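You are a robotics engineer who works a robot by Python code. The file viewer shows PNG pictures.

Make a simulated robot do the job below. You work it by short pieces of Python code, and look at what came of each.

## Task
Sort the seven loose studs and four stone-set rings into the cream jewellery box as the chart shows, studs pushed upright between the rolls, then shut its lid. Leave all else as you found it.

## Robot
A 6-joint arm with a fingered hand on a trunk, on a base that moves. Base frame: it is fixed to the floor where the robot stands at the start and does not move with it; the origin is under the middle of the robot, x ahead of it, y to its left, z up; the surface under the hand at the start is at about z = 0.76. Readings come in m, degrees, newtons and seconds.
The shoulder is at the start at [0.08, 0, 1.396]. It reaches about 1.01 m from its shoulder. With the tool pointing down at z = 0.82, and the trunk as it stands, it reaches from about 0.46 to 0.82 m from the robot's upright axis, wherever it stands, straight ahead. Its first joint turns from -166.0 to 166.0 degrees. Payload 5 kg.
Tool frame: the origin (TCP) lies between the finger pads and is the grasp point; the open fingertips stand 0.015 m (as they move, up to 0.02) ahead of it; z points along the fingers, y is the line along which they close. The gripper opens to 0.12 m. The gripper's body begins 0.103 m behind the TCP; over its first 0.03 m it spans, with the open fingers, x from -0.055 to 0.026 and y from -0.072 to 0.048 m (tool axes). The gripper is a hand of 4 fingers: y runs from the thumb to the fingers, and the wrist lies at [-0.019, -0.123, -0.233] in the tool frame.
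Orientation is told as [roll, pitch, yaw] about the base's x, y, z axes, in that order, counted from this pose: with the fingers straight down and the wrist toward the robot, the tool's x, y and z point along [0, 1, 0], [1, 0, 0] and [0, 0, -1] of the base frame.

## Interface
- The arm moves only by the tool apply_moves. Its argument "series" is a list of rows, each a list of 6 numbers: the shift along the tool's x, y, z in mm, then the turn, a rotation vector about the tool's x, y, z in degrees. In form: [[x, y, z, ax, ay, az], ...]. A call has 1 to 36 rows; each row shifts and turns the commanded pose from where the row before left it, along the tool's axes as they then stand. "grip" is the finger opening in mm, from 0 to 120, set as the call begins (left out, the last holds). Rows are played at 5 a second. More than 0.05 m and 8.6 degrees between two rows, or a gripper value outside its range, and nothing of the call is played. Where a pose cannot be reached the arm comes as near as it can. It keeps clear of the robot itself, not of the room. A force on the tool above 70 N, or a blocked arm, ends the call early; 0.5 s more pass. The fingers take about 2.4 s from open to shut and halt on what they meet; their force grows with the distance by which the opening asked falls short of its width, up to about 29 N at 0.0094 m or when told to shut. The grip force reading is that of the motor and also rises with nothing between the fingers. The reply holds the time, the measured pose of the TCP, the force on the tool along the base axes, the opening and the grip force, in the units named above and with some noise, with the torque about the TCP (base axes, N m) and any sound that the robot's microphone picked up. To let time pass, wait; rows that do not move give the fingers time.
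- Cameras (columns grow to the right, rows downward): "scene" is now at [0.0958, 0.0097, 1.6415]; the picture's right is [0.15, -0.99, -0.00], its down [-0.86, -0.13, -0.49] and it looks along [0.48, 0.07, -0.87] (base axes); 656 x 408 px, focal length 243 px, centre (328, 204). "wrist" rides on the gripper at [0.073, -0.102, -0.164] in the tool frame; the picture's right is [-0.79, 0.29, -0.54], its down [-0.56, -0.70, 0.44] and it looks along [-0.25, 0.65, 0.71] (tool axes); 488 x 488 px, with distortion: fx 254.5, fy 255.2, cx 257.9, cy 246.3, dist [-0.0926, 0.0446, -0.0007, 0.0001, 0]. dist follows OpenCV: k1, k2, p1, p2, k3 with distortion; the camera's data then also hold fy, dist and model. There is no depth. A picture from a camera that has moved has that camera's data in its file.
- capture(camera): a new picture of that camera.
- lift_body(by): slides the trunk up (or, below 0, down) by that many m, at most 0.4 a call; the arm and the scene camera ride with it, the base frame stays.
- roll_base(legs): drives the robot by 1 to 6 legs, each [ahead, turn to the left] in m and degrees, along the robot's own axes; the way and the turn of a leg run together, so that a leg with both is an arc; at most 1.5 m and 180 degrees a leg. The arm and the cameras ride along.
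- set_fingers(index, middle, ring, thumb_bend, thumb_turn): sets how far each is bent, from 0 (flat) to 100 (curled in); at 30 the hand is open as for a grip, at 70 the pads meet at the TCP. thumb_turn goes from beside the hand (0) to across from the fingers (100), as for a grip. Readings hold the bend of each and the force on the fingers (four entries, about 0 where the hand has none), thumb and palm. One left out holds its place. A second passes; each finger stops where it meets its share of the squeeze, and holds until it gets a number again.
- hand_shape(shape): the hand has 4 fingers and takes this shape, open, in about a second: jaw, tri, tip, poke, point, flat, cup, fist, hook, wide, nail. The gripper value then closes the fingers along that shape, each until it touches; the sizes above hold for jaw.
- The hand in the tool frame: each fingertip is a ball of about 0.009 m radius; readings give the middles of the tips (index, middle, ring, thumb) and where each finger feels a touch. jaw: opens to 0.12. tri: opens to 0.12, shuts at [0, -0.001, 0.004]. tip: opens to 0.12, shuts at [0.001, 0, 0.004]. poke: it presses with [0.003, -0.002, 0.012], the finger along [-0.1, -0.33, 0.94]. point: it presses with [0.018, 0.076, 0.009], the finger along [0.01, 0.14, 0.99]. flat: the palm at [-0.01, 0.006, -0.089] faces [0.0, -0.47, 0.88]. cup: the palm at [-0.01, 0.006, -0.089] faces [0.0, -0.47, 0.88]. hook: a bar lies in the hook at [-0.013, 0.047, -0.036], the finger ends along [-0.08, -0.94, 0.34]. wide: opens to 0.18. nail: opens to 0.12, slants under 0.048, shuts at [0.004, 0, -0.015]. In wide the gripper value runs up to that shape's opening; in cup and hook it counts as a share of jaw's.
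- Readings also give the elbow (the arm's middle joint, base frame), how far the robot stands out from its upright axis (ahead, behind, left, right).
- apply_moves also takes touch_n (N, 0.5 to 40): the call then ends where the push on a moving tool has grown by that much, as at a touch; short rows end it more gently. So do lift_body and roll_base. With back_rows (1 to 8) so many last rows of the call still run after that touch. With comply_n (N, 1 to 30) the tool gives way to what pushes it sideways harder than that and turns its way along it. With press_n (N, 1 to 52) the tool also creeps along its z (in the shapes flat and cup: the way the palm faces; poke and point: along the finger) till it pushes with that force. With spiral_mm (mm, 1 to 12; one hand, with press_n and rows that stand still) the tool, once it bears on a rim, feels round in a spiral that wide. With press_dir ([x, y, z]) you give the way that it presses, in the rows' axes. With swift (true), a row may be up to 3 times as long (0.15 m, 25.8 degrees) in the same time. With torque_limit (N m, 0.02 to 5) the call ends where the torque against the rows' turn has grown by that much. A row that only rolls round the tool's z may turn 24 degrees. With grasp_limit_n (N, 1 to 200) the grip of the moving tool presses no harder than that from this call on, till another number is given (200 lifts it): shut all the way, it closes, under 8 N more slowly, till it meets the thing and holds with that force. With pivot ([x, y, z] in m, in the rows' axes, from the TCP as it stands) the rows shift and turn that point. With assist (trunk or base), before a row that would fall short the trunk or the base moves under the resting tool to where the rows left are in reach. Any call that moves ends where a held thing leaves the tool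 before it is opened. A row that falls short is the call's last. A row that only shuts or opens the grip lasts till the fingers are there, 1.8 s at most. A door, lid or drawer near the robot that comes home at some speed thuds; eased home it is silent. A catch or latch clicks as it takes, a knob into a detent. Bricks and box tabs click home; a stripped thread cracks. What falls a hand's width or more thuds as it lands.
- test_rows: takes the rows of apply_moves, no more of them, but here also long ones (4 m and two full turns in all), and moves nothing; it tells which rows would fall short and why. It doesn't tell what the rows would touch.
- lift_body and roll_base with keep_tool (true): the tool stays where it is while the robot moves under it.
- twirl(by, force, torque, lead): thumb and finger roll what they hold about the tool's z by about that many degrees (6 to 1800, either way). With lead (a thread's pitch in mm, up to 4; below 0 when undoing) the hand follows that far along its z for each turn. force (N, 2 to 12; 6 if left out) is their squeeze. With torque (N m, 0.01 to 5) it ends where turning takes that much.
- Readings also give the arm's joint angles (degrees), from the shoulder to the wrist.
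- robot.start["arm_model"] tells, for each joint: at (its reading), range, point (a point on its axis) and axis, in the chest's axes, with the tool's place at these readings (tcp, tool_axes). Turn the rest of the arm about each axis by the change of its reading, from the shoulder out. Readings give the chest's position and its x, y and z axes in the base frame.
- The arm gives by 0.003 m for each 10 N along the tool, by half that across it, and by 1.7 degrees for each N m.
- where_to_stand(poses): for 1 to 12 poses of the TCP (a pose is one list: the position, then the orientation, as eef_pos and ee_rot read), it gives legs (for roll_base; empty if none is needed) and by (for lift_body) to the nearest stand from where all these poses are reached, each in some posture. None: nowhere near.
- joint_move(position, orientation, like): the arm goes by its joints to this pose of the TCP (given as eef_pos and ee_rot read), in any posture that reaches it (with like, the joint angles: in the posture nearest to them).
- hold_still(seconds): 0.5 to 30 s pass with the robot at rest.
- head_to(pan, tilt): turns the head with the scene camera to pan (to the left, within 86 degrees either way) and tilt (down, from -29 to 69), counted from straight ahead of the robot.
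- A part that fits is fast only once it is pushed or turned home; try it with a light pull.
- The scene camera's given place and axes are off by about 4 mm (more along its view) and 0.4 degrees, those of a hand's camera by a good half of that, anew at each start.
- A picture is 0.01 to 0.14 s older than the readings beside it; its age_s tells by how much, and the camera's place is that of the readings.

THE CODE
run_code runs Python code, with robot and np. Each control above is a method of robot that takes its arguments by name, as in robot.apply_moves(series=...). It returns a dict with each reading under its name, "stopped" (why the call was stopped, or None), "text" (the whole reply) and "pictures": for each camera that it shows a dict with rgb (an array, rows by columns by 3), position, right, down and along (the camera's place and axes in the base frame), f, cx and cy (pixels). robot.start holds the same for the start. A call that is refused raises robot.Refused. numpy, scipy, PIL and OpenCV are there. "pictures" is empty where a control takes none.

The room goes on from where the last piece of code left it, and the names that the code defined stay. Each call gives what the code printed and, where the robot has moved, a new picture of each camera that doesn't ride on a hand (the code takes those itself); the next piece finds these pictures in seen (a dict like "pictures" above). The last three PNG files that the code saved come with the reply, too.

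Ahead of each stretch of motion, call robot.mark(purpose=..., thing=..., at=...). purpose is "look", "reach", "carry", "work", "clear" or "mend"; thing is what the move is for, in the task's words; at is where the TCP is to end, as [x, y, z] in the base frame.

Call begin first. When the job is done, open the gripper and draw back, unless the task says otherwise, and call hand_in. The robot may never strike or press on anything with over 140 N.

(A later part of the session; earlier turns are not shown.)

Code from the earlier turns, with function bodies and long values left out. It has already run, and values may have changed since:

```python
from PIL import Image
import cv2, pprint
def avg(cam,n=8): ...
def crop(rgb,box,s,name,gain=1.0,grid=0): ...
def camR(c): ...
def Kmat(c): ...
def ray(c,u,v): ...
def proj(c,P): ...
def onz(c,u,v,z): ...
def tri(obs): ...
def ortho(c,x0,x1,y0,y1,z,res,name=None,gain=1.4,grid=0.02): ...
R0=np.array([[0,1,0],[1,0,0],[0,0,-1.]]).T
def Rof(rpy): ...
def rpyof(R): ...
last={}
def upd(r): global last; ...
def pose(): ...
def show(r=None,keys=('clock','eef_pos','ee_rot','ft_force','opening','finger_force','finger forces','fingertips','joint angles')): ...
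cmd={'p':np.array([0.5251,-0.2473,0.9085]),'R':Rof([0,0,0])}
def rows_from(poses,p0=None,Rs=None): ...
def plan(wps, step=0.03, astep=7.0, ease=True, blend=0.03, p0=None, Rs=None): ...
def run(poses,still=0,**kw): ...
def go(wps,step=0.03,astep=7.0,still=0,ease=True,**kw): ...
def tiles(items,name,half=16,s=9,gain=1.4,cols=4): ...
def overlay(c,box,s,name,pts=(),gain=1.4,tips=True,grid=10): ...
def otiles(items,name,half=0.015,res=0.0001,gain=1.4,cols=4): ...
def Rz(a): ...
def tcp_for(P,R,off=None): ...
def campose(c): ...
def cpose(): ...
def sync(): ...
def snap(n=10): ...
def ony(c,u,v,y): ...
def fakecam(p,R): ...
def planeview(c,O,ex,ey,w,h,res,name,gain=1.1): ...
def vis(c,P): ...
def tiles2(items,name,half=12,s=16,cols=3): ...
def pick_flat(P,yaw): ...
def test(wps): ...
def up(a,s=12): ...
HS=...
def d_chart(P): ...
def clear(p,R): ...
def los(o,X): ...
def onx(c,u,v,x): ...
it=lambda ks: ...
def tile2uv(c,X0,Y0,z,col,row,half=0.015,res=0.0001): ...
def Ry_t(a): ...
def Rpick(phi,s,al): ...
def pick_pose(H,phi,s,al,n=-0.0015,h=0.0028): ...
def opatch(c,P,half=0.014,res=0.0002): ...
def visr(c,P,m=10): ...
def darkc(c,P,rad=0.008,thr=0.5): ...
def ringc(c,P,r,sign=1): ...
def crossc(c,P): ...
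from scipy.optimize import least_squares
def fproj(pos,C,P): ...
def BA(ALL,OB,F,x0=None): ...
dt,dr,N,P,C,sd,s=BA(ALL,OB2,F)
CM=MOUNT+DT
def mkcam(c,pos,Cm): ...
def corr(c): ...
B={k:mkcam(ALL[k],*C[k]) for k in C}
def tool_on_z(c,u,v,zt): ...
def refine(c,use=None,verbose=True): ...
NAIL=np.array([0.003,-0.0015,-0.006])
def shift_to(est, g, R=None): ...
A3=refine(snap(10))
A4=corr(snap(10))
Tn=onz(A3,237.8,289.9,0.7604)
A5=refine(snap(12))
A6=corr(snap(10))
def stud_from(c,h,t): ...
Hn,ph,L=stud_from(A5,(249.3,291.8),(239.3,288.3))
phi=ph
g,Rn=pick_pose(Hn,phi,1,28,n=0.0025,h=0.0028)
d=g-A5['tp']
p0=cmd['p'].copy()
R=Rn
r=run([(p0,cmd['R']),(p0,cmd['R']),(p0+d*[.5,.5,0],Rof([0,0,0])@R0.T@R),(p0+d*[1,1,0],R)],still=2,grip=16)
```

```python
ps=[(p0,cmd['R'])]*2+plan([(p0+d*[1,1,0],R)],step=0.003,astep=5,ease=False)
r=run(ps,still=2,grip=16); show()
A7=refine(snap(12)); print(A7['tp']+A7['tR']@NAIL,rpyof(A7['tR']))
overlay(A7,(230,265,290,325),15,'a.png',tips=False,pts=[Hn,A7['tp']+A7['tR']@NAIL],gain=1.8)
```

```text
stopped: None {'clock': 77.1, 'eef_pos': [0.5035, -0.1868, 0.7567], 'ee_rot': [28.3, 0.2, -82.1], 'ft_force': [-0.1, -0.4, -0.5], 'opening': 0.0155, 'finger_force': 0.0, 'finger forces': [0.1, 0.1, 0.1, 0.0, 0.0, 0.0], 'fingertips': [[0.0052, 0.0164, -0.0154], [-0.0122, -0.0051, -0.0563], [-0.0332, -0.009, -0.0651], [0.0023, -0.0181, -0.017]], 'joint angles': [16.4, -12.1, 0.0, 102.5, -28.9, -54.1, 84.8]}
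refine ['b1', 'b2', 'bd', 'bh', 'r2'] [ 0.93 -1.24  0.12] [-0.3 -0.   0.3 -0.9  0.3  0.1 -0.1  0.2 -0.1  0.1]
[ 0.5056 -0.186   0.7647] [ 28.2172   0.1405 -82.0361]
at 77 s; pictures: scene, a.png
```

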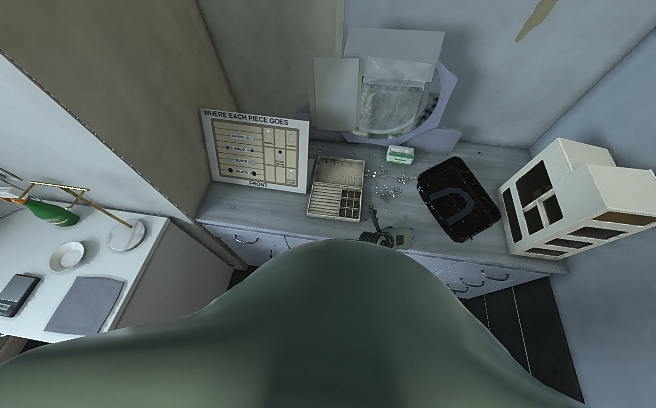

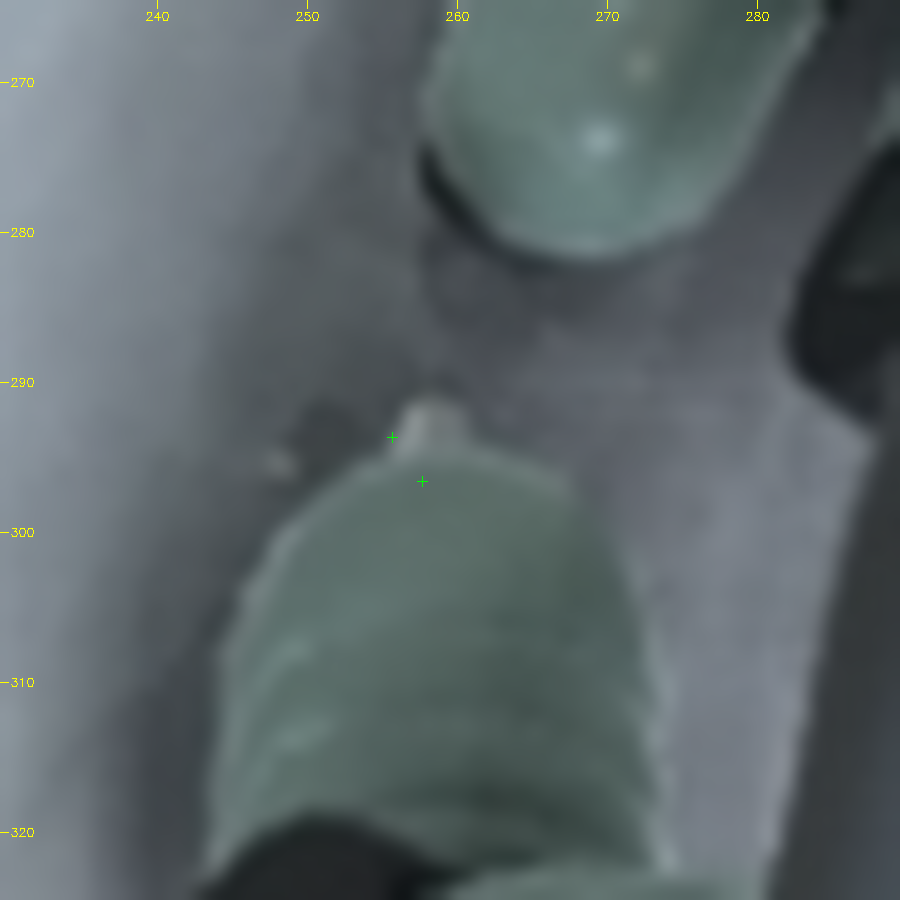

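```python
r=go([(cmd['p']+[-0.0001,0.0018,-0.0017],R)],step=0.0013,ease=False,still=2); show(); print(r.get('touch'),r.get('mean force'))
A8=refine(snap(8)); print(A8['tp']+A8['tR']@NAIL)
overlay(A8,(230,265,290,325),12,'a.png',tips=False,pts=[Hn,A8['tp']+A8['tR']@NAIL],gain=1.8)
robot.mark(purpose='reach',thing='silver stud',at=list(g))
r=run([],still=4,grip=0,grasp_limit_n=2); show(); print(r.get('touch'),r.get('mean force'))
A9=corr(snap(10))
overlay(A9,(230,265,290,325),12,'b.png',tips=False,pts=[A9['tp']+A9['tR']@NAIL],gain=1.8)
```

```text
stopped: None {'clock': 78.0, 'eef_pos': [0.5044, -0.1846, 0.7541], 'ee_rot': [28.2, 0.1, -81.9], 'ft_force': [-0.2, -0.2, 0.3], 'opening': 0.0155, 'finger_force': 0.1, 'finger forces': [0.0, 0.0, 0.2, 0.0, 0.0, 0.1], 'fingertips': [[0.0052, 0.0164, -0.0154], [-0.0122, -0.0051, -0.0563], [-0.0332, -0.009, -0.0651], [0.0023, -0.0181, -0.017]], 'joint angles': [16.1, -12.2, 0.0, 102.2, -29.1, -53.9, 85.2]}
None [-0.13, -0.22, 0.13]
refine ['b1', 'b2', 'bd', 'bh', 'r2'] [ 0.06 -0.62 -0.3 ] [-0.2  0.1  0.2 -0.7  0.1  0.2 -0.  -0.  -0.   0.3]
[ 0.5054 -0.1837  0.7629]
stopped: None {'clock': 79.7, 'eef_pos': [0.5043, -0.1844, 0.7559], 'ee_rot': [28.4, 0.1, -81.9], 'ft_force': [-0.8, 0.5, 2.2], 'opening': 0.0019, 'finger_force': 2.1, 'finger forces': [1.9, 0.0, 0.0, 0.1, 2.4, 0.0], 'fingertips': [[0.0044, 0.0105, -0.0151], [-0.0121, -0.0045, -0.06], [-0.0329, -0.0081, -0.0685], [0.003, -0.0121, -0.0156]], 'joint angles': [16.1, -12.2, 0.0, 102.3, -29.1, -54.0, 85.1]}
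[[0.0037, 0.0026, -0.0095], None, None, [0.0028, -0.0052, -0.0076]] [-0.23, 0.04, 0.44]
at 80 s; pictures: scene, a.png, b.png
```

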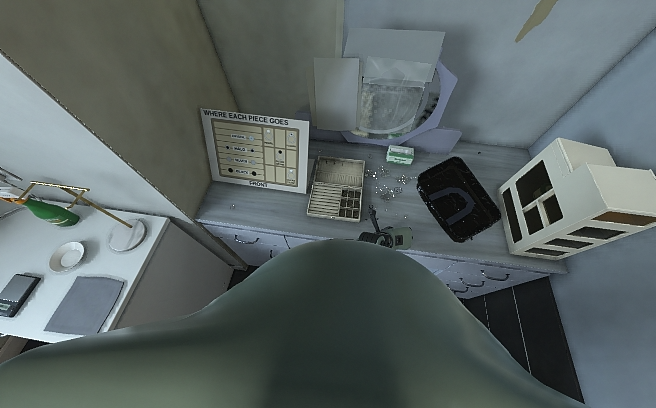

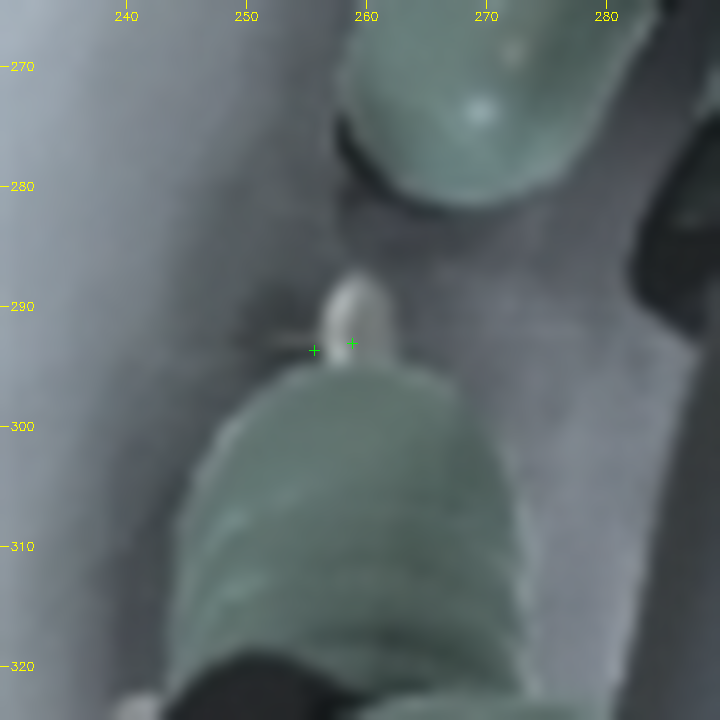

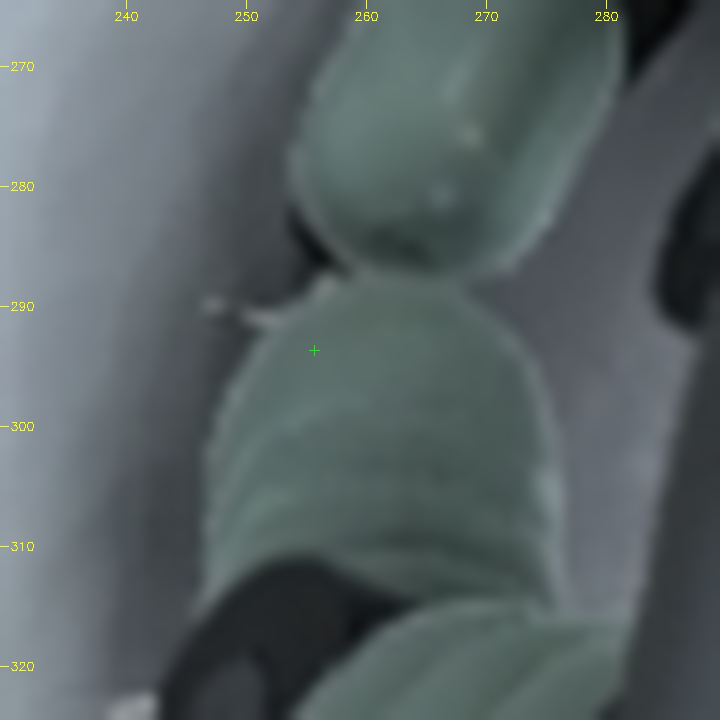

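```python
robot.mark(purpose='carry',thing='silver stud',at=[0.57,0.063,0.785])
p0=cmd['p'].copy()
r=run([(p0+[0,0,0.003],R),(p0+[0,0,0.009],R),(p0+[0,0,0.018],R),(p0+[0,0,0.026],R)],still=1); show(); print(r.get('touch'))
A10=corr(snap(12))
overlay(A10,(230,265,290,325),12,'a.png',tips=False,pts=[A10['tp']+A10['tR']@NAIL],gain=1.8)
# roll silhouettes in the box frame
def boxframe(tag):
    pts=np.array([P['c00'+tag],P['c01'+tag],P['c10'+tag],P['c11'+tag]]); O=pts.mean(0)
    ex=(pts[2]+pts[3]-pts[0]-pts[1]); ey_=(pts[0]+pts[2]-pts[1]-pts[3]); a=(np.arctan2(ex[1],ex[0])*47+ (np.arctan2(ey_[1],ey_[0])-np.pi/2)*27)/74
    return O,np.degrees(a)
BX={t:boxframe(t) for t in('','a','b')}; print(BX)
def samp(c,Q):
    uv=proj(c,Q).astype(np.float32); return cv2.remap(np.asarray(c['rgb'],np.float32).mean(2),uv[:,0].reshape(1,-1),uv[:,1].reshape(1,-1),cv2.INTER_CUBIC)[0]
D=[]
for k,t in [('W5','a'),('W6','a'),('W7','b'),('W10','b'),('W11',''),('W17',''),('W21',''),('W22',''),('W15',''),('W16',''),('W14','')]:
    O,a=BX[t]; Rb=Rz(a); c=B[k]; xs=np.arange(-0.075,0.075,0.0001)
    prof=np.mean([samp(c,O+np.stack([xs,np.full_like(xs,y),0*xs],1)@Rb.T) for y in np.arange(0.06,0.085,0.002)],0)
    gr=np.gradient(cv2.GaussianBlur(prof.reshape(1,-1),(0,0),3)[0]); cb=Rb.T@(c['position']-O); out=[]
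    for j in range(1,8):
        xc=(j-4)*0.0152; tn=(xc-cb[0])/cb[2]; pr=xc+0.0076*np.hypot(1,tn)*np.sign(tn)-0.0086*tn
        m=np.abs(xs-pr)<0.004; i=np.where(m)[0][(gr[m]*np.sign(tn)).argmin()]; out.append(xs[i]); D.append((j,cb[0],cb[2],xs[i]))
    print(k,cb.round(3),(np.array(out)*1000).round(1))
D=np.array(D); D=D[np.abs((D[:,3]-D[:,1])/D[:,2])>0.15]
def rs(x):
    tn=(D[:,3]-D[:,1])/D[:,2]; return ((D[:,0]-4)*x[0]+x[1]+x[2]*np.hypot(1,tn)*np.sign(tn)-x[3]*tn-D[:,3]*1000)
s=least_squares(lambda x:np.r_[rs(x),x[1]*3],[15.2,0,7.6,8.6],loss='soft_l1',f_scale=0.3); print(s.x,np.std(s.fun))
```

```text
stopped: None {'clock': 81.1, 'eef_pos': [0.5038, -0.185, 0.7815], 'ee_rot': [28.2, 0.1, -81.9], 'ft_force': [0.3, -0.2, -0.2], 'opening': 0.0013, 'finger_force': 1.7, 'finger forces': [1.4, 0.0, 0.0, 0.1, 1.5, 0.0], 'fingertips': [[0.0044, 0.0105, -0.0151], [-0.0121, -0.0045, -0.06], [-0.0331, -0.0073, -0.0699], [0.0024, -0.0112, -0.0162]], 'joint angles': [16.2, -12.3, 0.0, 106.7, -27.7, -57.7, 82.6]}
[[0.0038, 0.0037, -0.0085], None, None, [0.0034, -0.0043, -0.0066]]
{'': (array([ 0.5929, -0.0079,  0.7816]), np.float64(0.8639113462012299)), 'a': (array([ 0.5893, -0.0075,  0.7815]), np.float64(0.23711179238908445)), 'b': (array([ 0.5897, -0.0073,  0.7816]), np.float64(0.1597733736624331))}
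W5 [-0.061  0.092  0.198] [-42.2 -27.1 -12.    3.2  18.8  34.1  49.2]
W6 [-0.057  0.1    0.161] [-42.  -26.9 -11.9   3.2  18.7  34.   48.9]
W7 [-0.074  0.08   0.203] [-42.4 -27.5 -12.3   3.8  18.7  33.8  48.6]
W10 [-0.101  0.069  0.17 ] [-43.  -27.8 -12.1   2.9  17.8  32.8  47.7]
W11 [-0.083  0.002  0.198] [-42.6 -27.6 -12.4   3.7  18.6  33.4  48.4]
W17 [-0.146  0.047  0.175] [-43.  -28.1 -13.1   1.6  16.8  31.7  46.6]
W21 [-0.143  0.045  0.174] [-43.  -28.1 -13.3   1.7  16.5  31.6  46.4]
W22 [-0.141  0.014  0.198] [-42.6 -27.6 -12.6   2.3  17.3  32.3  47.2]
W15 [-0.067 -0.11   0.167] [-42.1 -27.1 -12.1   3.3  18.4  33.4  48.1]
W16 [-0.063 -0.107  0.137] [-42.  -27.2 -12.    3.7  18.4  33.2  48.2]
W14 [-0.133  0.141  0.27 ] [-42.7 -27.5 -12.6   2.5  17.6  34.   52.9]
[15.4049  0.0284  5.0245  5.6212] 0.6562233286150994
at 81 s; pictures: scene, a.png
```

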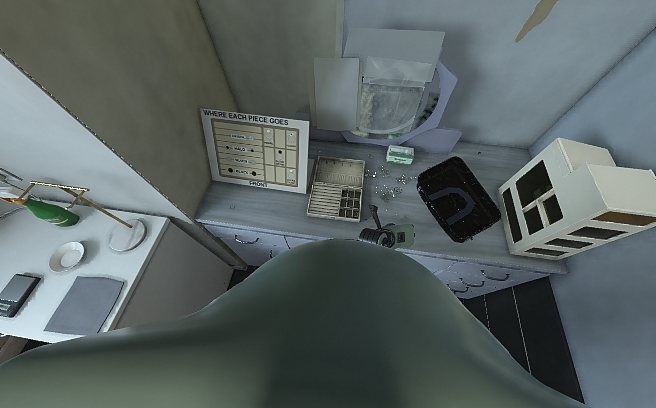

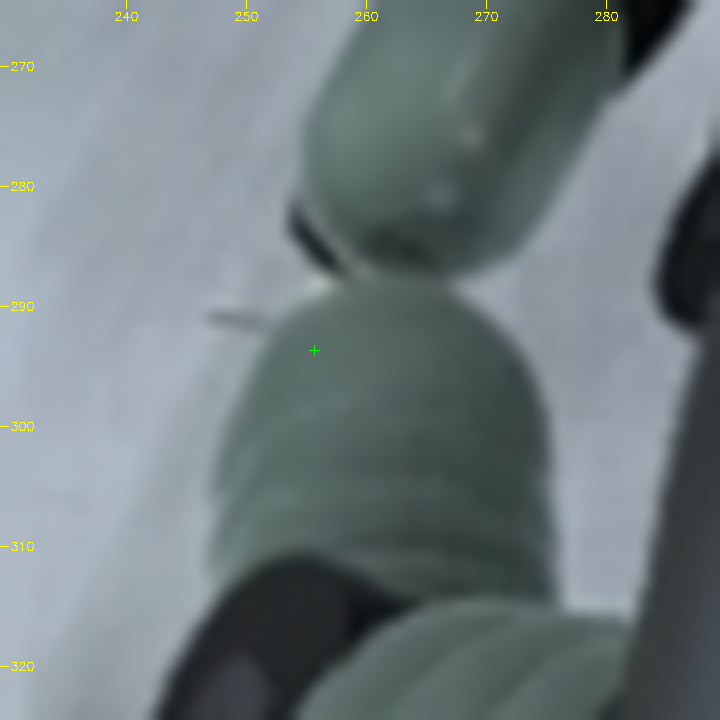

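```python
def tool_on_y(c,u,v,yt):
    d=c['tR'].T@ray(c,u,v); return CM+d*((yt-CM[1])/d[1])
T=onz(A8,246.5,289.7,0.7604); tipT=A8['tR'].T@(T-A8['tp']); print('tip at pick',tipT)
print([tool_on_y(A10,246.5,290.6,y) for y in(-0.002,-0.001,0,0.001)])
Hh=A8['tR'].T@(onz(A8,257.8,292.0,0.7637)-A8['tp']); print('head',Hh,(tipT-Hh)/np.linalg.norm(tipT-Hh))
BO,BA_=BX['']
def slit(k,side,z=0.781):
    return np.r_[(BO+Rz(BA_)@np.array([(k-4.5)*0.01545,0.0697 if side=='R' else 0.133,0]))[:2],z]
print(slit(3,'R'),slit(3,'L'))
def Rplace(psi,s,beta): return Rof([0,0,psi])@Ry_t(-s*beta)
Rp=Rplace(0.9,1,41); print(Rp@np.array([np.sin(np.radians(41)),0,np.cos(np.radians(41))]))
print(test([([0.53,-0.08,0.83],Rof([0,0,-40])),(slit(3,'R')+[0,0,0.03],Rp),(slit(3,'R'),Rp)]))
for side in 'RL':
  for k in (3,5,7):
    print(side,k,[round(min(d_chart(slit(k,side)+Rplace(ps_,1,41)@np.array(c))-rad for c,rad in HS),3) for ps_ in (0,15,30)])
```

```text
tip at pick [0.009  0.0009 0.    ]
[array([ 0.0101, -0.002 , -0.0034]), array([ 0.0095, -0.001 , -0.0018]), array([ 0.0088,  0.    , -0.0002]), array([0.0082, 0.001 , 0.0013])]
head [ 0.0023  0.     -0.0073] [0.6733 0.085  0.7345]
[0.5687 0.0614 0.781 ] [0.5677 0.1247 0.781 ]
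[-0.  0. -1.]
every row is in reach
fingertips at the last pose, as now bent (base frame): [[0.579, 0.076, 0.791], [0.563, 0.092, 0.836], [0.56, 0.083, 0.857], [0.558, 0.075, 0.793]]
R 3 [np.float64(0.062), np.float64(0.062), np.float64(0.068)]
R 5 [np.float64(0.05), np.float64(0.046), np.float64(0.049)]
R 7 [np.float64(0.039), np.float64(0.036), np.float64(0.035)]
L 3 [np.float64(0.024), np.float64(0.032), np.float64(0.038)]
L 5 [np.float64(-0.0), np.float64(0.009), np.float64(0.014)]
L 7 [np.float64(-0.018), np.float64(-0.016), np.float64(-0.004)]
at 81 s; pictures: scene
```

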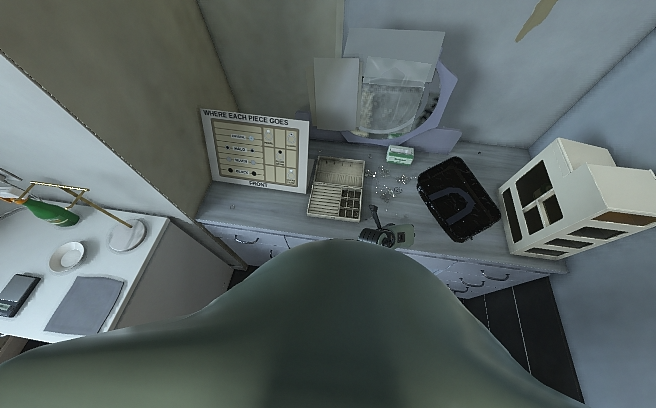

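```python
TIP=np.array([0.0089,0.0,-0.0003]); Rp=Rplace(0.9,1,42)
tgt=slit(3,'R'); g=tgt-Rp@TIP
cmd['p']=np.mean([A10['tp'],last['eef_pos']],0)
robot.mark(purpose='carry',thing='silver stud',at=list(g-[0,0,0.004]))
r=go([([0.53,-0.09,0.83],Rof([0,0,-42])),(g+[0,-0.005,0.028],Rp),(g+[0,0,0.005],Rp)],step=0.03,astep=7.5,still=3); show(); print(r.get('touch'))
A11=refine(snap(14)); print(A11['tp']+A11['tR']@TIP,np.array(last['eef_pos'])+Rof(last['ee_rot'])@TIP,tgt)
crop(A11['rgb'],(0,0,488,488),2.4,'a.png',1.2,40)
overlay(A11,(215,255,295,325),12,'b.png',tips=False,pts=[tgt+[0,y,-0.001] for y in(-0.01,0,0.01)],gain=1.3)
```

```text
stopped: None {'clock': 85.2, 'eef_pos': [0.5678, 0.0538, 0.7928], 'ee_rot': [-41.3, -0.1, 0.8], 'ft_force': [0.2, 2.1, 0.1], 'opening': 0.0012, 'finger_force': 1.8, 'finger forces': [1.3, 0.0, 0.0, 0.1, 1.3, 0.1], 'fingertips': [[0.0044, 0.0105, -0.0151], [-0.0121, -0.0045, -0.06], [-0.0331, -0.0073, -0.0699], [0.0024, -0.0112, -0.0162]], 'joint angles': [-28.0, 4.3, 0.0, 90.0, -50.3, -75.5, 17.6]}
[[0.0023, 0.004, -0.0081], None, None, [0.0026, -0.0054, -0.0066]]
refine [] [0. 0. 0.] []
[0.5677 0.0626 0.7857] [0.5677 0.0607 0.7872] [0.5687 0.0614 0.781 ]
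at 85 s; pictures: scene, a.png, b.png
```

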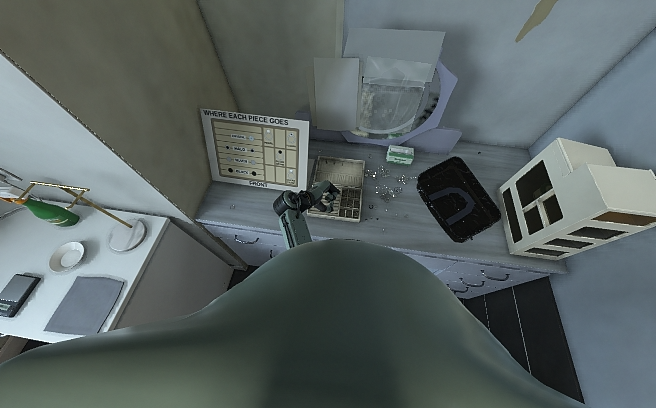

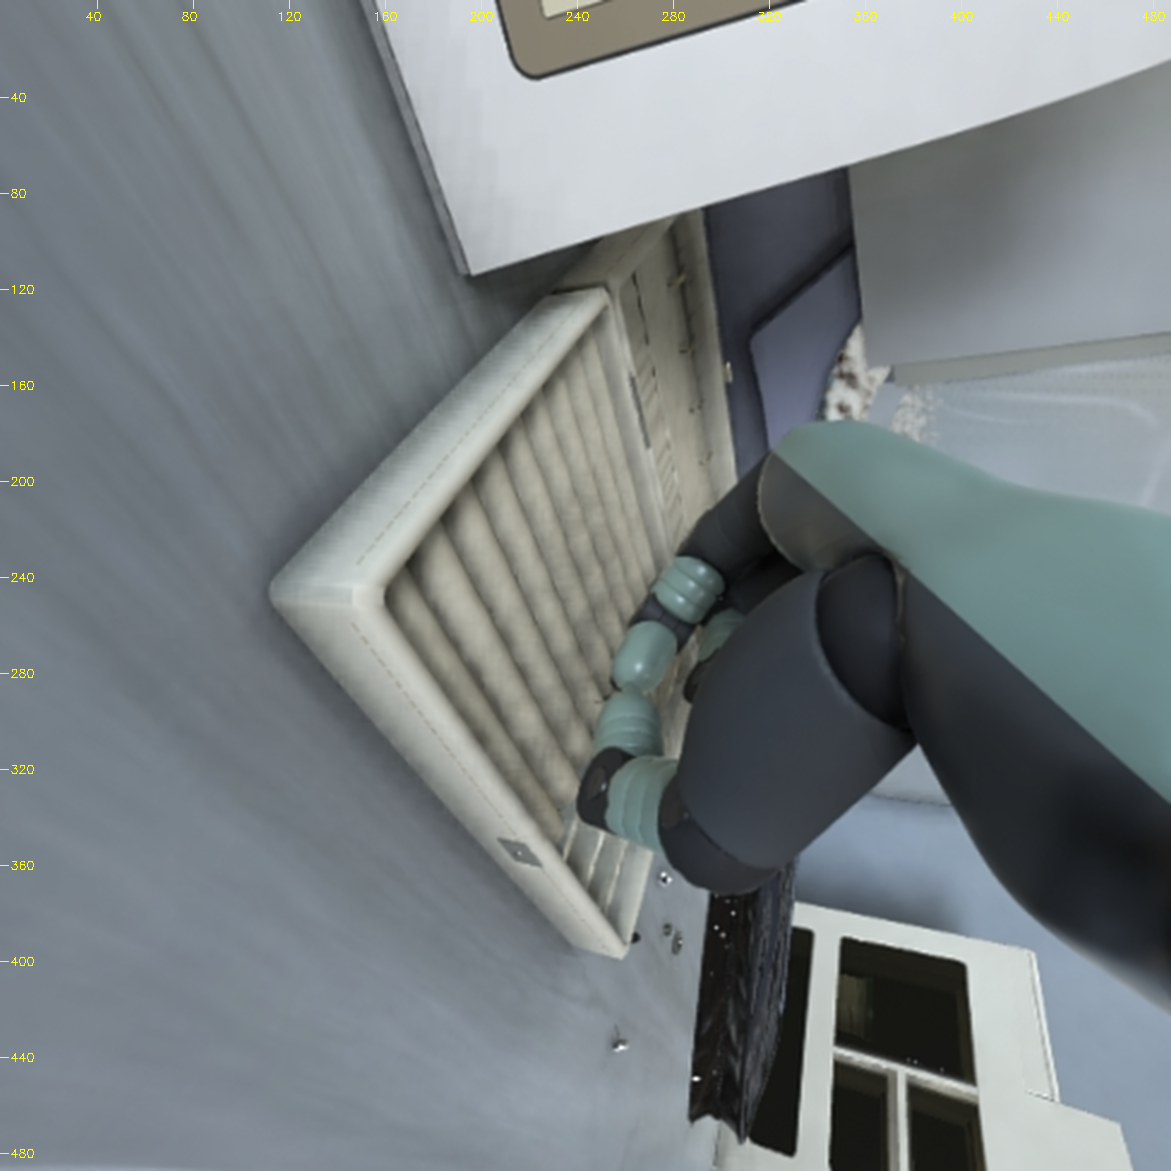

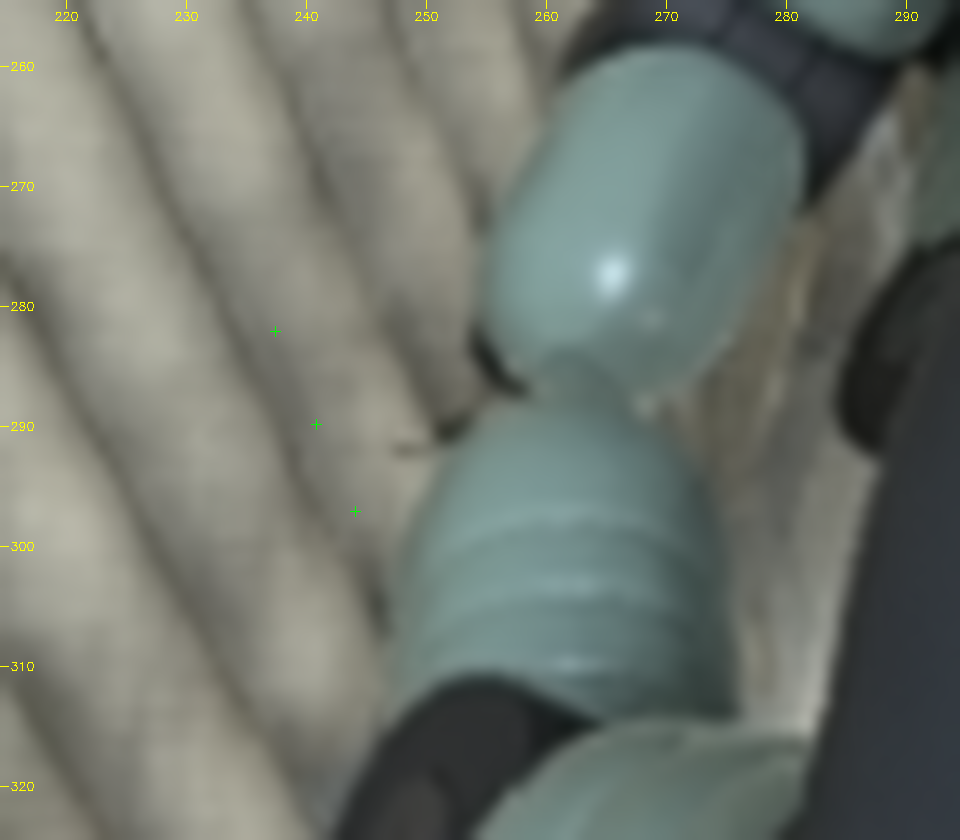

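```python
robot.mark(purpose='work',thing='silver stud',at=list(g-[0,0,0.005]))
p0=cmd['p'].copy()+[0.0012,0,0]
r=run([(p0-[0,0,z],Rp) for z in(0.002,0.004,0.006,0.0075)],still=3); show(); print(r.get('touch'),r.get('mean force'))
A12=corr(snap(10)); print(A12['tp']+A12['tR']@TIP,np.array(last['eef_pos'])+Rof(last['ee_rot'])@TIP)
overlay(A12,(215,255,295,325),12,'a.png',tips=False,pts=[tgt+[0,y,-0.001] for y in(-0.01,0.01)],gain=1.4)
```

```text
stopped: None {'clock': 86.7, 'eef_pos': [0.5689, 0.0554, 0.7858], 'ee_rot': [-41.3, -0.1, 0.8], 'ft_force': [-0.2, 0.0, 0.7], 'opening': 0.0012, 'finger_force': 1.8, 'finger forces': [1.3, 0.1, 0.0, 0.0, 1.2, 0.0], 'fingertips': [[0.0044, 0.0105, -0.0151], [-0.0121, -0.0045, -0.06], [-0.0331, -0.0073, -0.0699], [0.0024, -0.0112, -0.0162]], 'joint angles': [-27.9, 4.6, 0.0, 88.5, -50.6, -74.7, 18.6]}
[[0.0026, 0.0028, -0.0077], None, None, [0.0018, -0.0052, -0.0075]] [0.31, 0.17, -0.02]
[0.569  0.0612 0.7802] [0.5688 0.0623 0.7802]
at 87 s; pictures: scene, a.png
```

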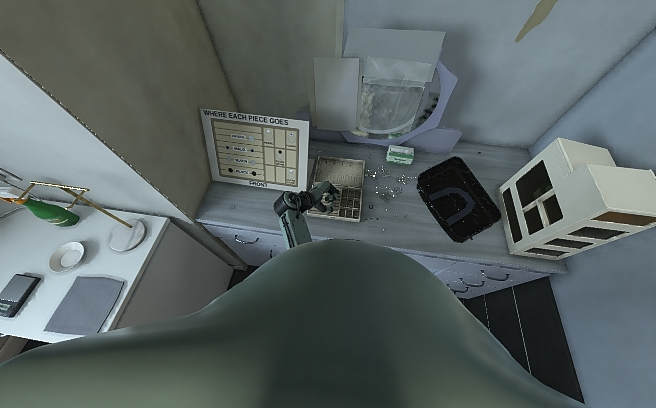

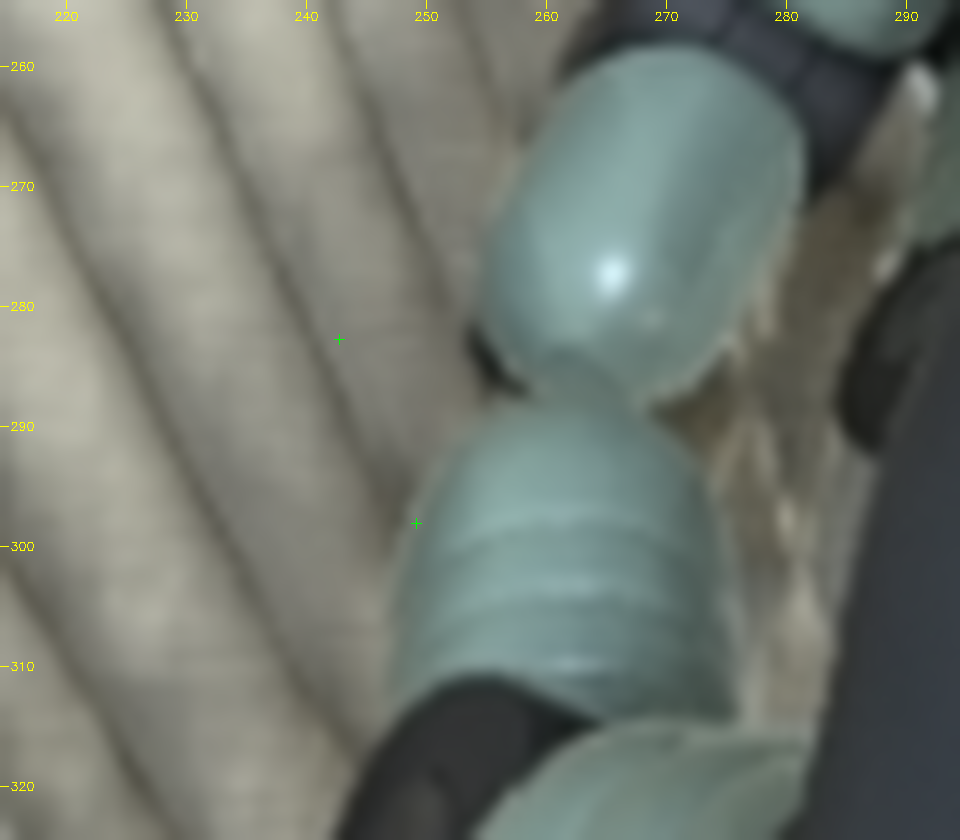

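```python
def tipest(): 
    c=corr(snap(6)); return c,(c['tp']+c['tR']@TIP+np.array(last['eef_pos'])+Rof(last['ee_rot'])@TIP)/2
r=run([(cmd['p']-[0,0,z],Rp) for z in(0.0015,0.003)],still=3); print(r['finger forces'],r.get('touch'),r.get('mean force'))
A13,e=tipest(); print(e)
if r['mean force'][2]<0.8:
    r=run([(cmd['p']-[0,0,z],Rp) for z in(0.001,0.002)],still=3); print(r['finger forces'],r.get('touch'),r.get('mean force'))
    A14,e=tipest(); print(e)
else: A14=A13
overlay(A13,(225,270,280,315),12,'a.png',tips=False,gain=1.6); overlay(A14,(225,270,280,315),12,'b.png',tips=False,gain=1.6)
```

```text
[2.5, 0.0, 0.0, 0.0, 1.5, 0.0] [[0.0061, 0.0058, -0.0067], None, None, [0.0019, -0.0046, -0.0062]] [-0.02, -0.19, 1.11]
[0.5694 0.0616 0.7762]
at 88 s; pictures: scene, a.png, b.png
```

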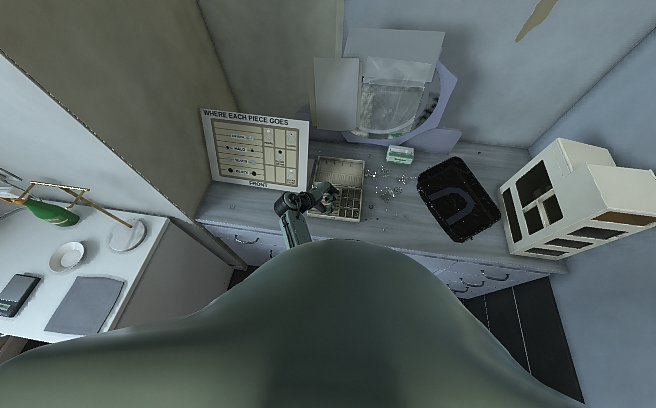

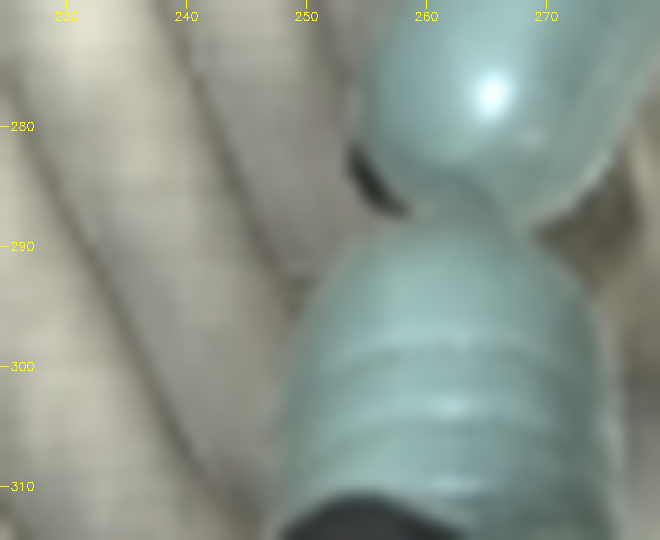

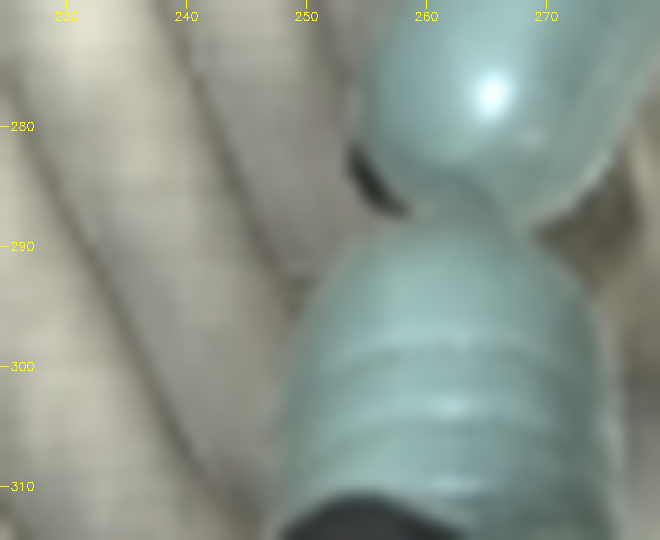

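```python
HEAD=np.array([0.0023,-0.0005,-0.0073])
hc=cmd['p']+Rp@HEAD+[-0.0005,0,0]; ps=[]
for b,dz in((37,0.0006),(32,0.0014),(27,0.0024)):
    Rb=Rplace(0.9,1,b); ps.append((hc-[0,0,dz]-Rb@HEAD,Rb))
r=run(ps,still=3); show(); print(r.get('touch'),r.get('mean force'))
A14=corr(snap(10)); print(A14['tp']+A14['tR']@HEAD,np.array(last['eef_pos'])+Rof(last['ee_rot'])@HEAD)
overlay(A14,(225,270,280,315),14,'a.png',tips=False,gain=1.6)
```

```text
stopped: None {'clock': 89.1, 'eef_pos': [0.568, 0.0566, 0.7793], 'ee_rot': [-26.8, -0.3, 0.8], 'ft_force': [-0.6, 0.0, 3.1], 'opening': 0.0013, 'finger_force': 2.2, 'finger forces': [3.9, 0.1, 0.0, 0.1, 1.4, 0.0], 'fingertips': [[0.0044, 0.0105, -0.0151], [-0.0121, -0.0045, -0.06], [-0.0331, -0.0073, -0.0699], [0.0033, -0.0106, -0.0162]], 'joint angles': [-21.5, 1.4, 0.0, 96.0, -36.0, -69.9, 15.9]}
[[0.0074, 0.0062, -0.0063], None, None, [0.0039, -0.0054, -0.0079]] [0.32, -0.6, 2.43]
[0.5678 0.0609 0.7849] [0.5674 0.0619 0.7848]
at 89 s; pictures: scene, a.png
```

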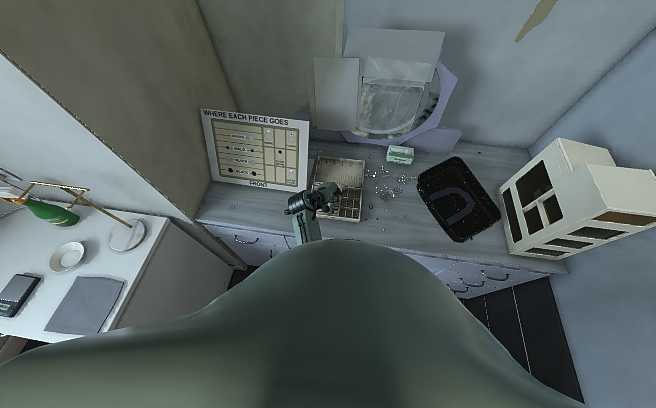

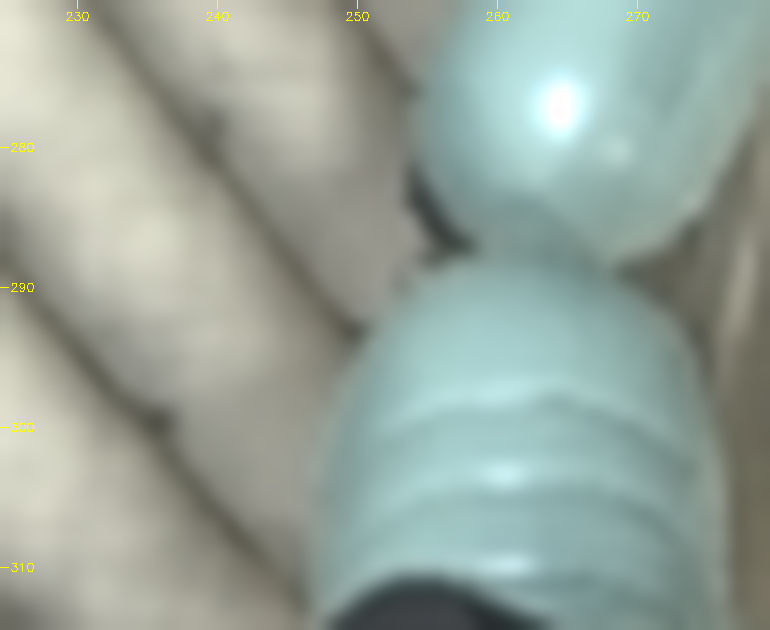

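```python
robot.mark(purpose='clear',thing='silver stud',at=list(cmd['p']+[0,0,0.008]))
Rb=cmd['R']
r=run([(cmd['p'],Rb),(cmd['p']+[0,0,0.0005],Rb),(cmd['p']+[0,0,0.001],Rb)],still=1,grip=14); show(); print(r.get('touch'),r.get('mean force'))
A15=corr(snap(12))
overlay(A15,(230,270,285,315),16,'a.png',tips=False,gain=1.5)
```

```text
stopped: None {'clock': 91.1, 'eef_pos': [0.5678, 0.0568, 0.779], 'ee_rot': [-27.0, -0.3, 0.8], 'ft_force': [0.3, 0.1, 0.5], 'opening': 0.0144, 'finger_force': 0.0, 'finger forces': [0.1, 0.1, 0.0, 0.0, 0.1, 0.0], 'fingertips': [[0.004, 0.0161, -0.0138], [-0.0109, -0.0054, -0.0561], [-0.0326, -0.0079, -0.0664], [0.0022, -0.0165, -0.016]], 'joint angles': [-21.5, 1.4, 0.0, 96.0, -36.1, -70.0, 15.9]}
None None
at 91 s; pictures: scene, a.png
```

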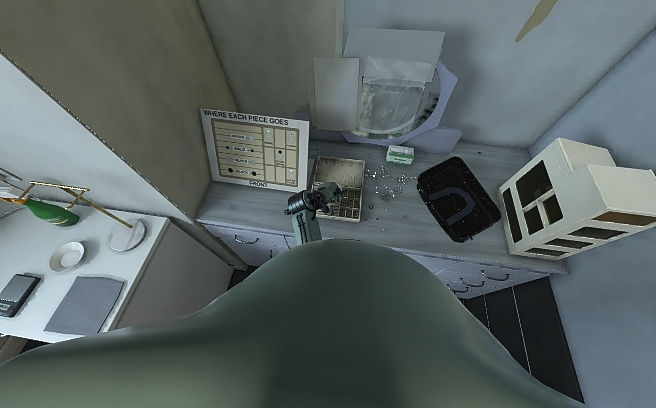

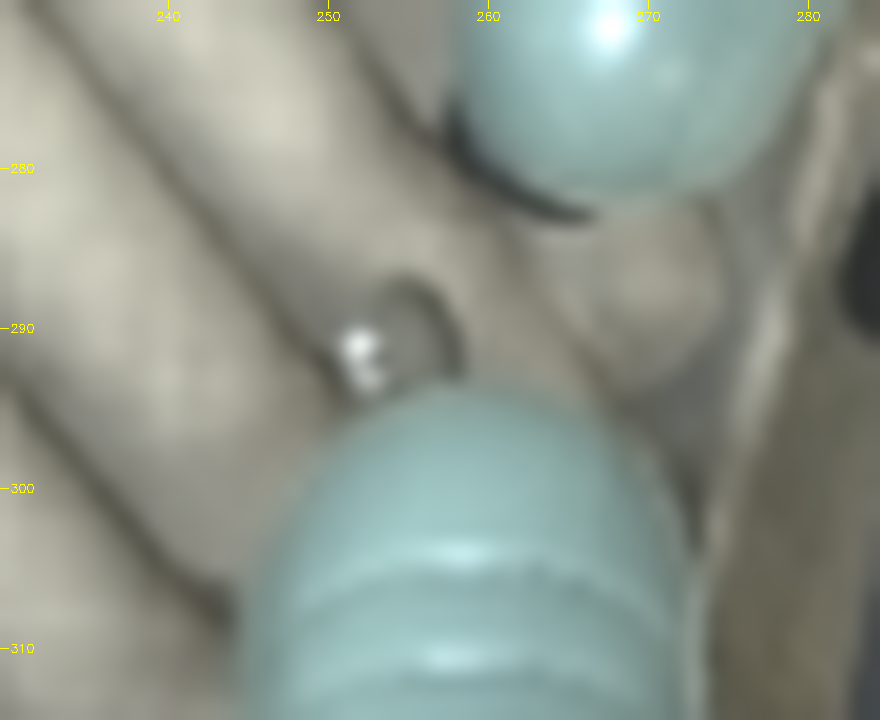

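```python
def slit_offset(c,ks=(1,2,3,4,5),verbose=True):
    # measured minus predicted roll silhouettes (mm, across the slit, on the plane z=0.780)
    Rb=Rz(BA_); cb=Rb.T@(c['position']-BO); out=[]
    for k in ks:
        xc=(k-5)*0.01545; xs=xc+np.arange(-0.002,0.012,0.0001); prof=[]
        for y in np.arange(0.05,0.15,0.002):
            Q=np.r_[BO[:2],0.780]+np.stack([xs,np.full_like(xs,y),0*xs],1)@Rb.T
            if visr(c,Q[0],5) and visr(c,Q[-1],5): prof.append(samp(c,Q))
        if len(prof)>8:
            p=np.mean(prof,0); tn=(xc+0.004-cb[0])/(c['position'][2]-0.780)
            out.append((k,round(tn,2),round((xs[p.argmin()]-xc)*1000,1),round((0.0076*np.hypot(1,tn)-(0.780-0.7734)*tn)*1000,1)))
    return out
for c in (A11,A12,A13,A14,A15,B['W17'],B['W21'],B['W22'],B['W10']): print(slit_offset(c))
for x in (0.568,0.5687,0.5695): print(onx(A15,254.5,291.5,x))
def disc(c,Pc,n,r=0.004):
    n=np.array(n,float)/np.linalg.norm(n); e1=np.cross(n,[1,0.1,0]);e1/=np.linalg.norm(e1);e2=np.cross(n,e1)
    return [Pc+r*(e1*np.cos(t)+e2*np.sin(t)) for t in np.arange(0,6.28,0.4)]
Pc=onx(A15,254.5,291.5,0.5687)
def ov(c,box,s,name,groups,gain=1.5):
    crop(c['rgb'],box,s,name,gain,10); a=np.array(Image.open(name))
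    for col,pts in groups:
        for uv in proj(c,pts): cv2.circle(a,(int(round((uv[0]-box[0]+.5)*s)),int(round((uv[1]-box[1]+.5)*s))),2,col,-1)
    Image.fromarray(a).save(name)
ov(A15,(240,280,270,303),30,'a.png',[((0,255,0),disc(A15,Pc,[0,0,1])),((255,0,0),disc(A15,Pc,[0,0.4,1]))])
```

```text
[(1, np.float64(0.83), np.float64(5.0), np.float64(4.4)), (2, np.float64(1.01), np.float64(4.5), np.float64(4.1)), (3, np.float64(1.18), np.float64(4.2), np.float64(4.0)), (4, np.float64(1.36), np.float64(4.0), np.float64(3.9)), (5, np.float64(1.54), np.float64(3.7), np.float64(3.8))]
[(1, np.float64(0.87), np.float64(5.5), np.float64(4.3)), (2, np.float64(1.06), np.float64(5.4), np.float64(4.1)), (3, np.float64(1.26), np.float64(5.3), np.float64(3.9)), (4, np.float64(1.45), np.float64(5.2), np.float64(3.8)), (5, np.float64(1.64), np.float64(5.4), np.float64(3.8))]
[(1, np.float64(0.92), np.float64(3.6), np.float64(4.3)), (2, np.float64(1.12), np.float64(3.1), np.float64(4.0)), (3, np.float64(1.32), np.float64(2.6), np.float64(3.9)), (4, np.float64(1.53), np.float64(2.5), np.float64(3.8)), (5, np.float64(1.73), np.float64(1.5), np.float64(3.8))]
[(1, np.float64(0.63), np.float64(5.3), np.float64(4.8)), (2, np.float64(0.77), np.float64(4.9), np.float64(4.5)), (3, np.float64(0.9), np.float64(4.4), np.float64(4.3)), (4, np.float64(1.04), np.float64(4.4), np.float64(4.1)), (5, np.float64(1.18), np.float64(4.1), np.float64(4.0))]
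[(1, np.float64(0.64), np.float64(5.3), np.float64(4.8)), (2, np.float64(0.77), np.float64(4.9), np.float64(4.5)), (3, np.float64(0.91), np.float64(4.5), np.float64(4.3)), (4, np.float64(1.05), np.float64(4.4), np.float64(4.1)), (5, np.float64(1.18), np.float64(4.2), np.float64(4.0))]
[(1, np.float64(0.5), np.float64(5.8), np.float64(5.2)), (2, np.float64(0.58), np.float64(5.4), np.float64(4.9)), (3, np.float64(0.67), np.float64(5.1), np.float64(4.7)), (4, np.float64(0.76), np.float64(4.8), np.float64(4.5)), (5, np.float64(0.85), np.float64(4.4), np.float64(4.4))]
[(1, np.float64(0.48), np.float64(5.8), np.float64(5.2)), (2, np.float64(0.57), np.float64(5.4), np.float64(5.0)), (3, np.float64(0.66), np.float64(5.0), np.float64(4.7)), (4, np.float64(0.75), np.float64(4.6), np.float64(4.6)), (5, np.float64(0.84), np.float64(4.3), np.float64(4.4))]
[(1, np.float64(0.42), np.float64(6.1), np.float64(5.5)), (2, np.float64(0.5), np.float64(5.7), np.float64(5.2)), (3, np.float64(0.58), np.float64(5.3), np.float64(5.0)), (4, np.float64(0.65), np.float64(5.0), np.float64(4.8)), (5, np.float64(0.73), np.float64(4.7), np.float64(4.6))]
[(1, np.float64(0.26), np.float64(4.7), np.float64(6.1)), (2, np.float64(0.36), np.float64(4.2), np.float64(5.7)), (3, np.float64(0.45), np.float64(3.8), np.float64(5.4)), (4, np.float64(0.54), np.float64(3.3), np.float64(5.1)), (5, np.float64(0.63), np.float64(3.0), np.float64(4.8))]
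[0.568  0.0619 0.782 ]
[0.5687 0.061  0.7813]
[0.5695 0.06   0.7805]
at 91 s; pictures: a.png
```

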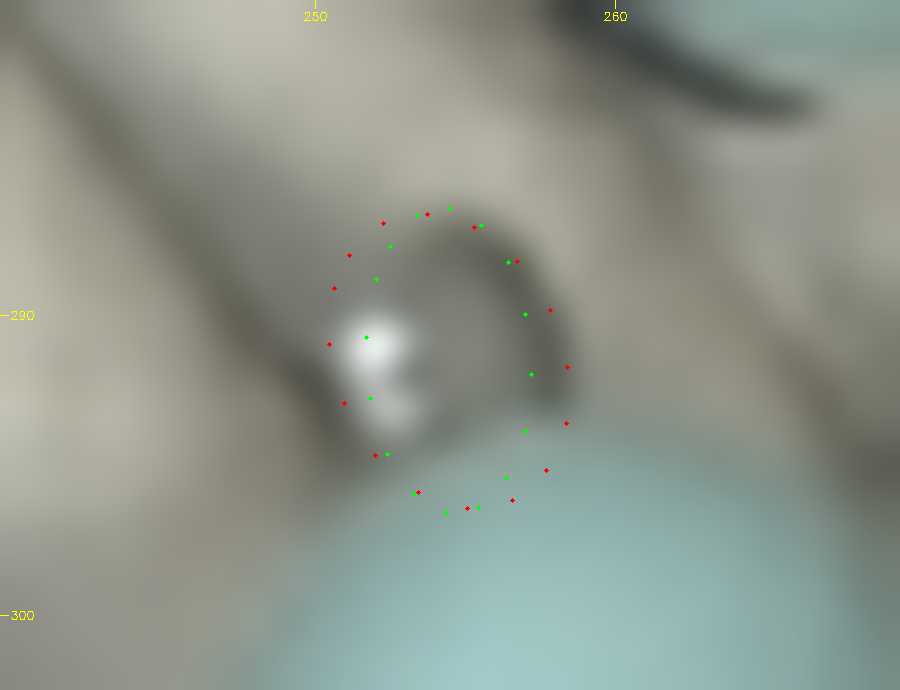

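```python
Rv=Rof([0,0,0.9]); NC=np.array([0.0035,-0.0005,-0.006])  # shut nails' middle
S3R=np.array([0.5687,0.061,0.7825])
robot.mark(purpose='work',thing='silver stud',at=list(S3R-Rv@NC))
r=run([(cmd['p']+[0,0,0.004],Rb),(cmd['p']+[0,0,0.009],Rb)])
r=go([(S3R+[0,0,0.017]-Rv@NC,Rv)],step=0.01,astep=7,grip=0,grasp_limit_n=2,still=2); show()
A16=refine(snap(12)); print(A16['tp']+A16['tR']@NC,slit_offset(A16)); uv=proj(A16,S3R-[0,0,0.001])[0]
ov(A16,(int(uv[0])-17,int(uv[1])-14,int(uv[0])+17,int(uv[1])+14),26,'a.png',[((0,255,0),disc(A16,S3R-[0,0,0.001],[0,0,1]))])
```

```text
stopped: None {'clock': 93.5, 'eef_pos': [0.5699, 0.0592, 0.7936], 'ee_rot': [0.3, -0.2, 1.1], 'ft_force': [0.1, -0.6, 0.7], 'opening': 0.0002, 'finger_force': 1.5, 'finger forces': [0.0, 0.0, 0.0, 0.0, 0.0, 0.0], 'fingertips': [[0.006, 0.0069, -0.0141], [-0.0103, -0.0048, -0.06], [-0.0329, -0.0074, -0.0699], [0.0031, -0.0099, -0.0165]], 'joint angles': [-5.7, -1.5, 0.0, 104.7, -2.9, -66.1, 5.1]}
refine ['b1', 'b2', 'r2'] [-0.71  0.19 -0.29] [-0.2 -0.   0.  -0.1  0.1  0.2]
[0.5684 0.0625 0.8004] [(1, np.float64(0.39), np.float64(6.2), np.float64(5.6)), (2, np.float64(0.48), np.float64(5.7), np.float64(5.3)), (3, np.float64(0.57), np.float64(5.4), np.float64(5.0)), (4, np.float64(0.65), np.float64(5.0), np.float64(4.8)), (5, np.float64(0.74), np.float64(4.7), np.float64(4.6))]
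at 94 s; pictures: scene, a.png
```

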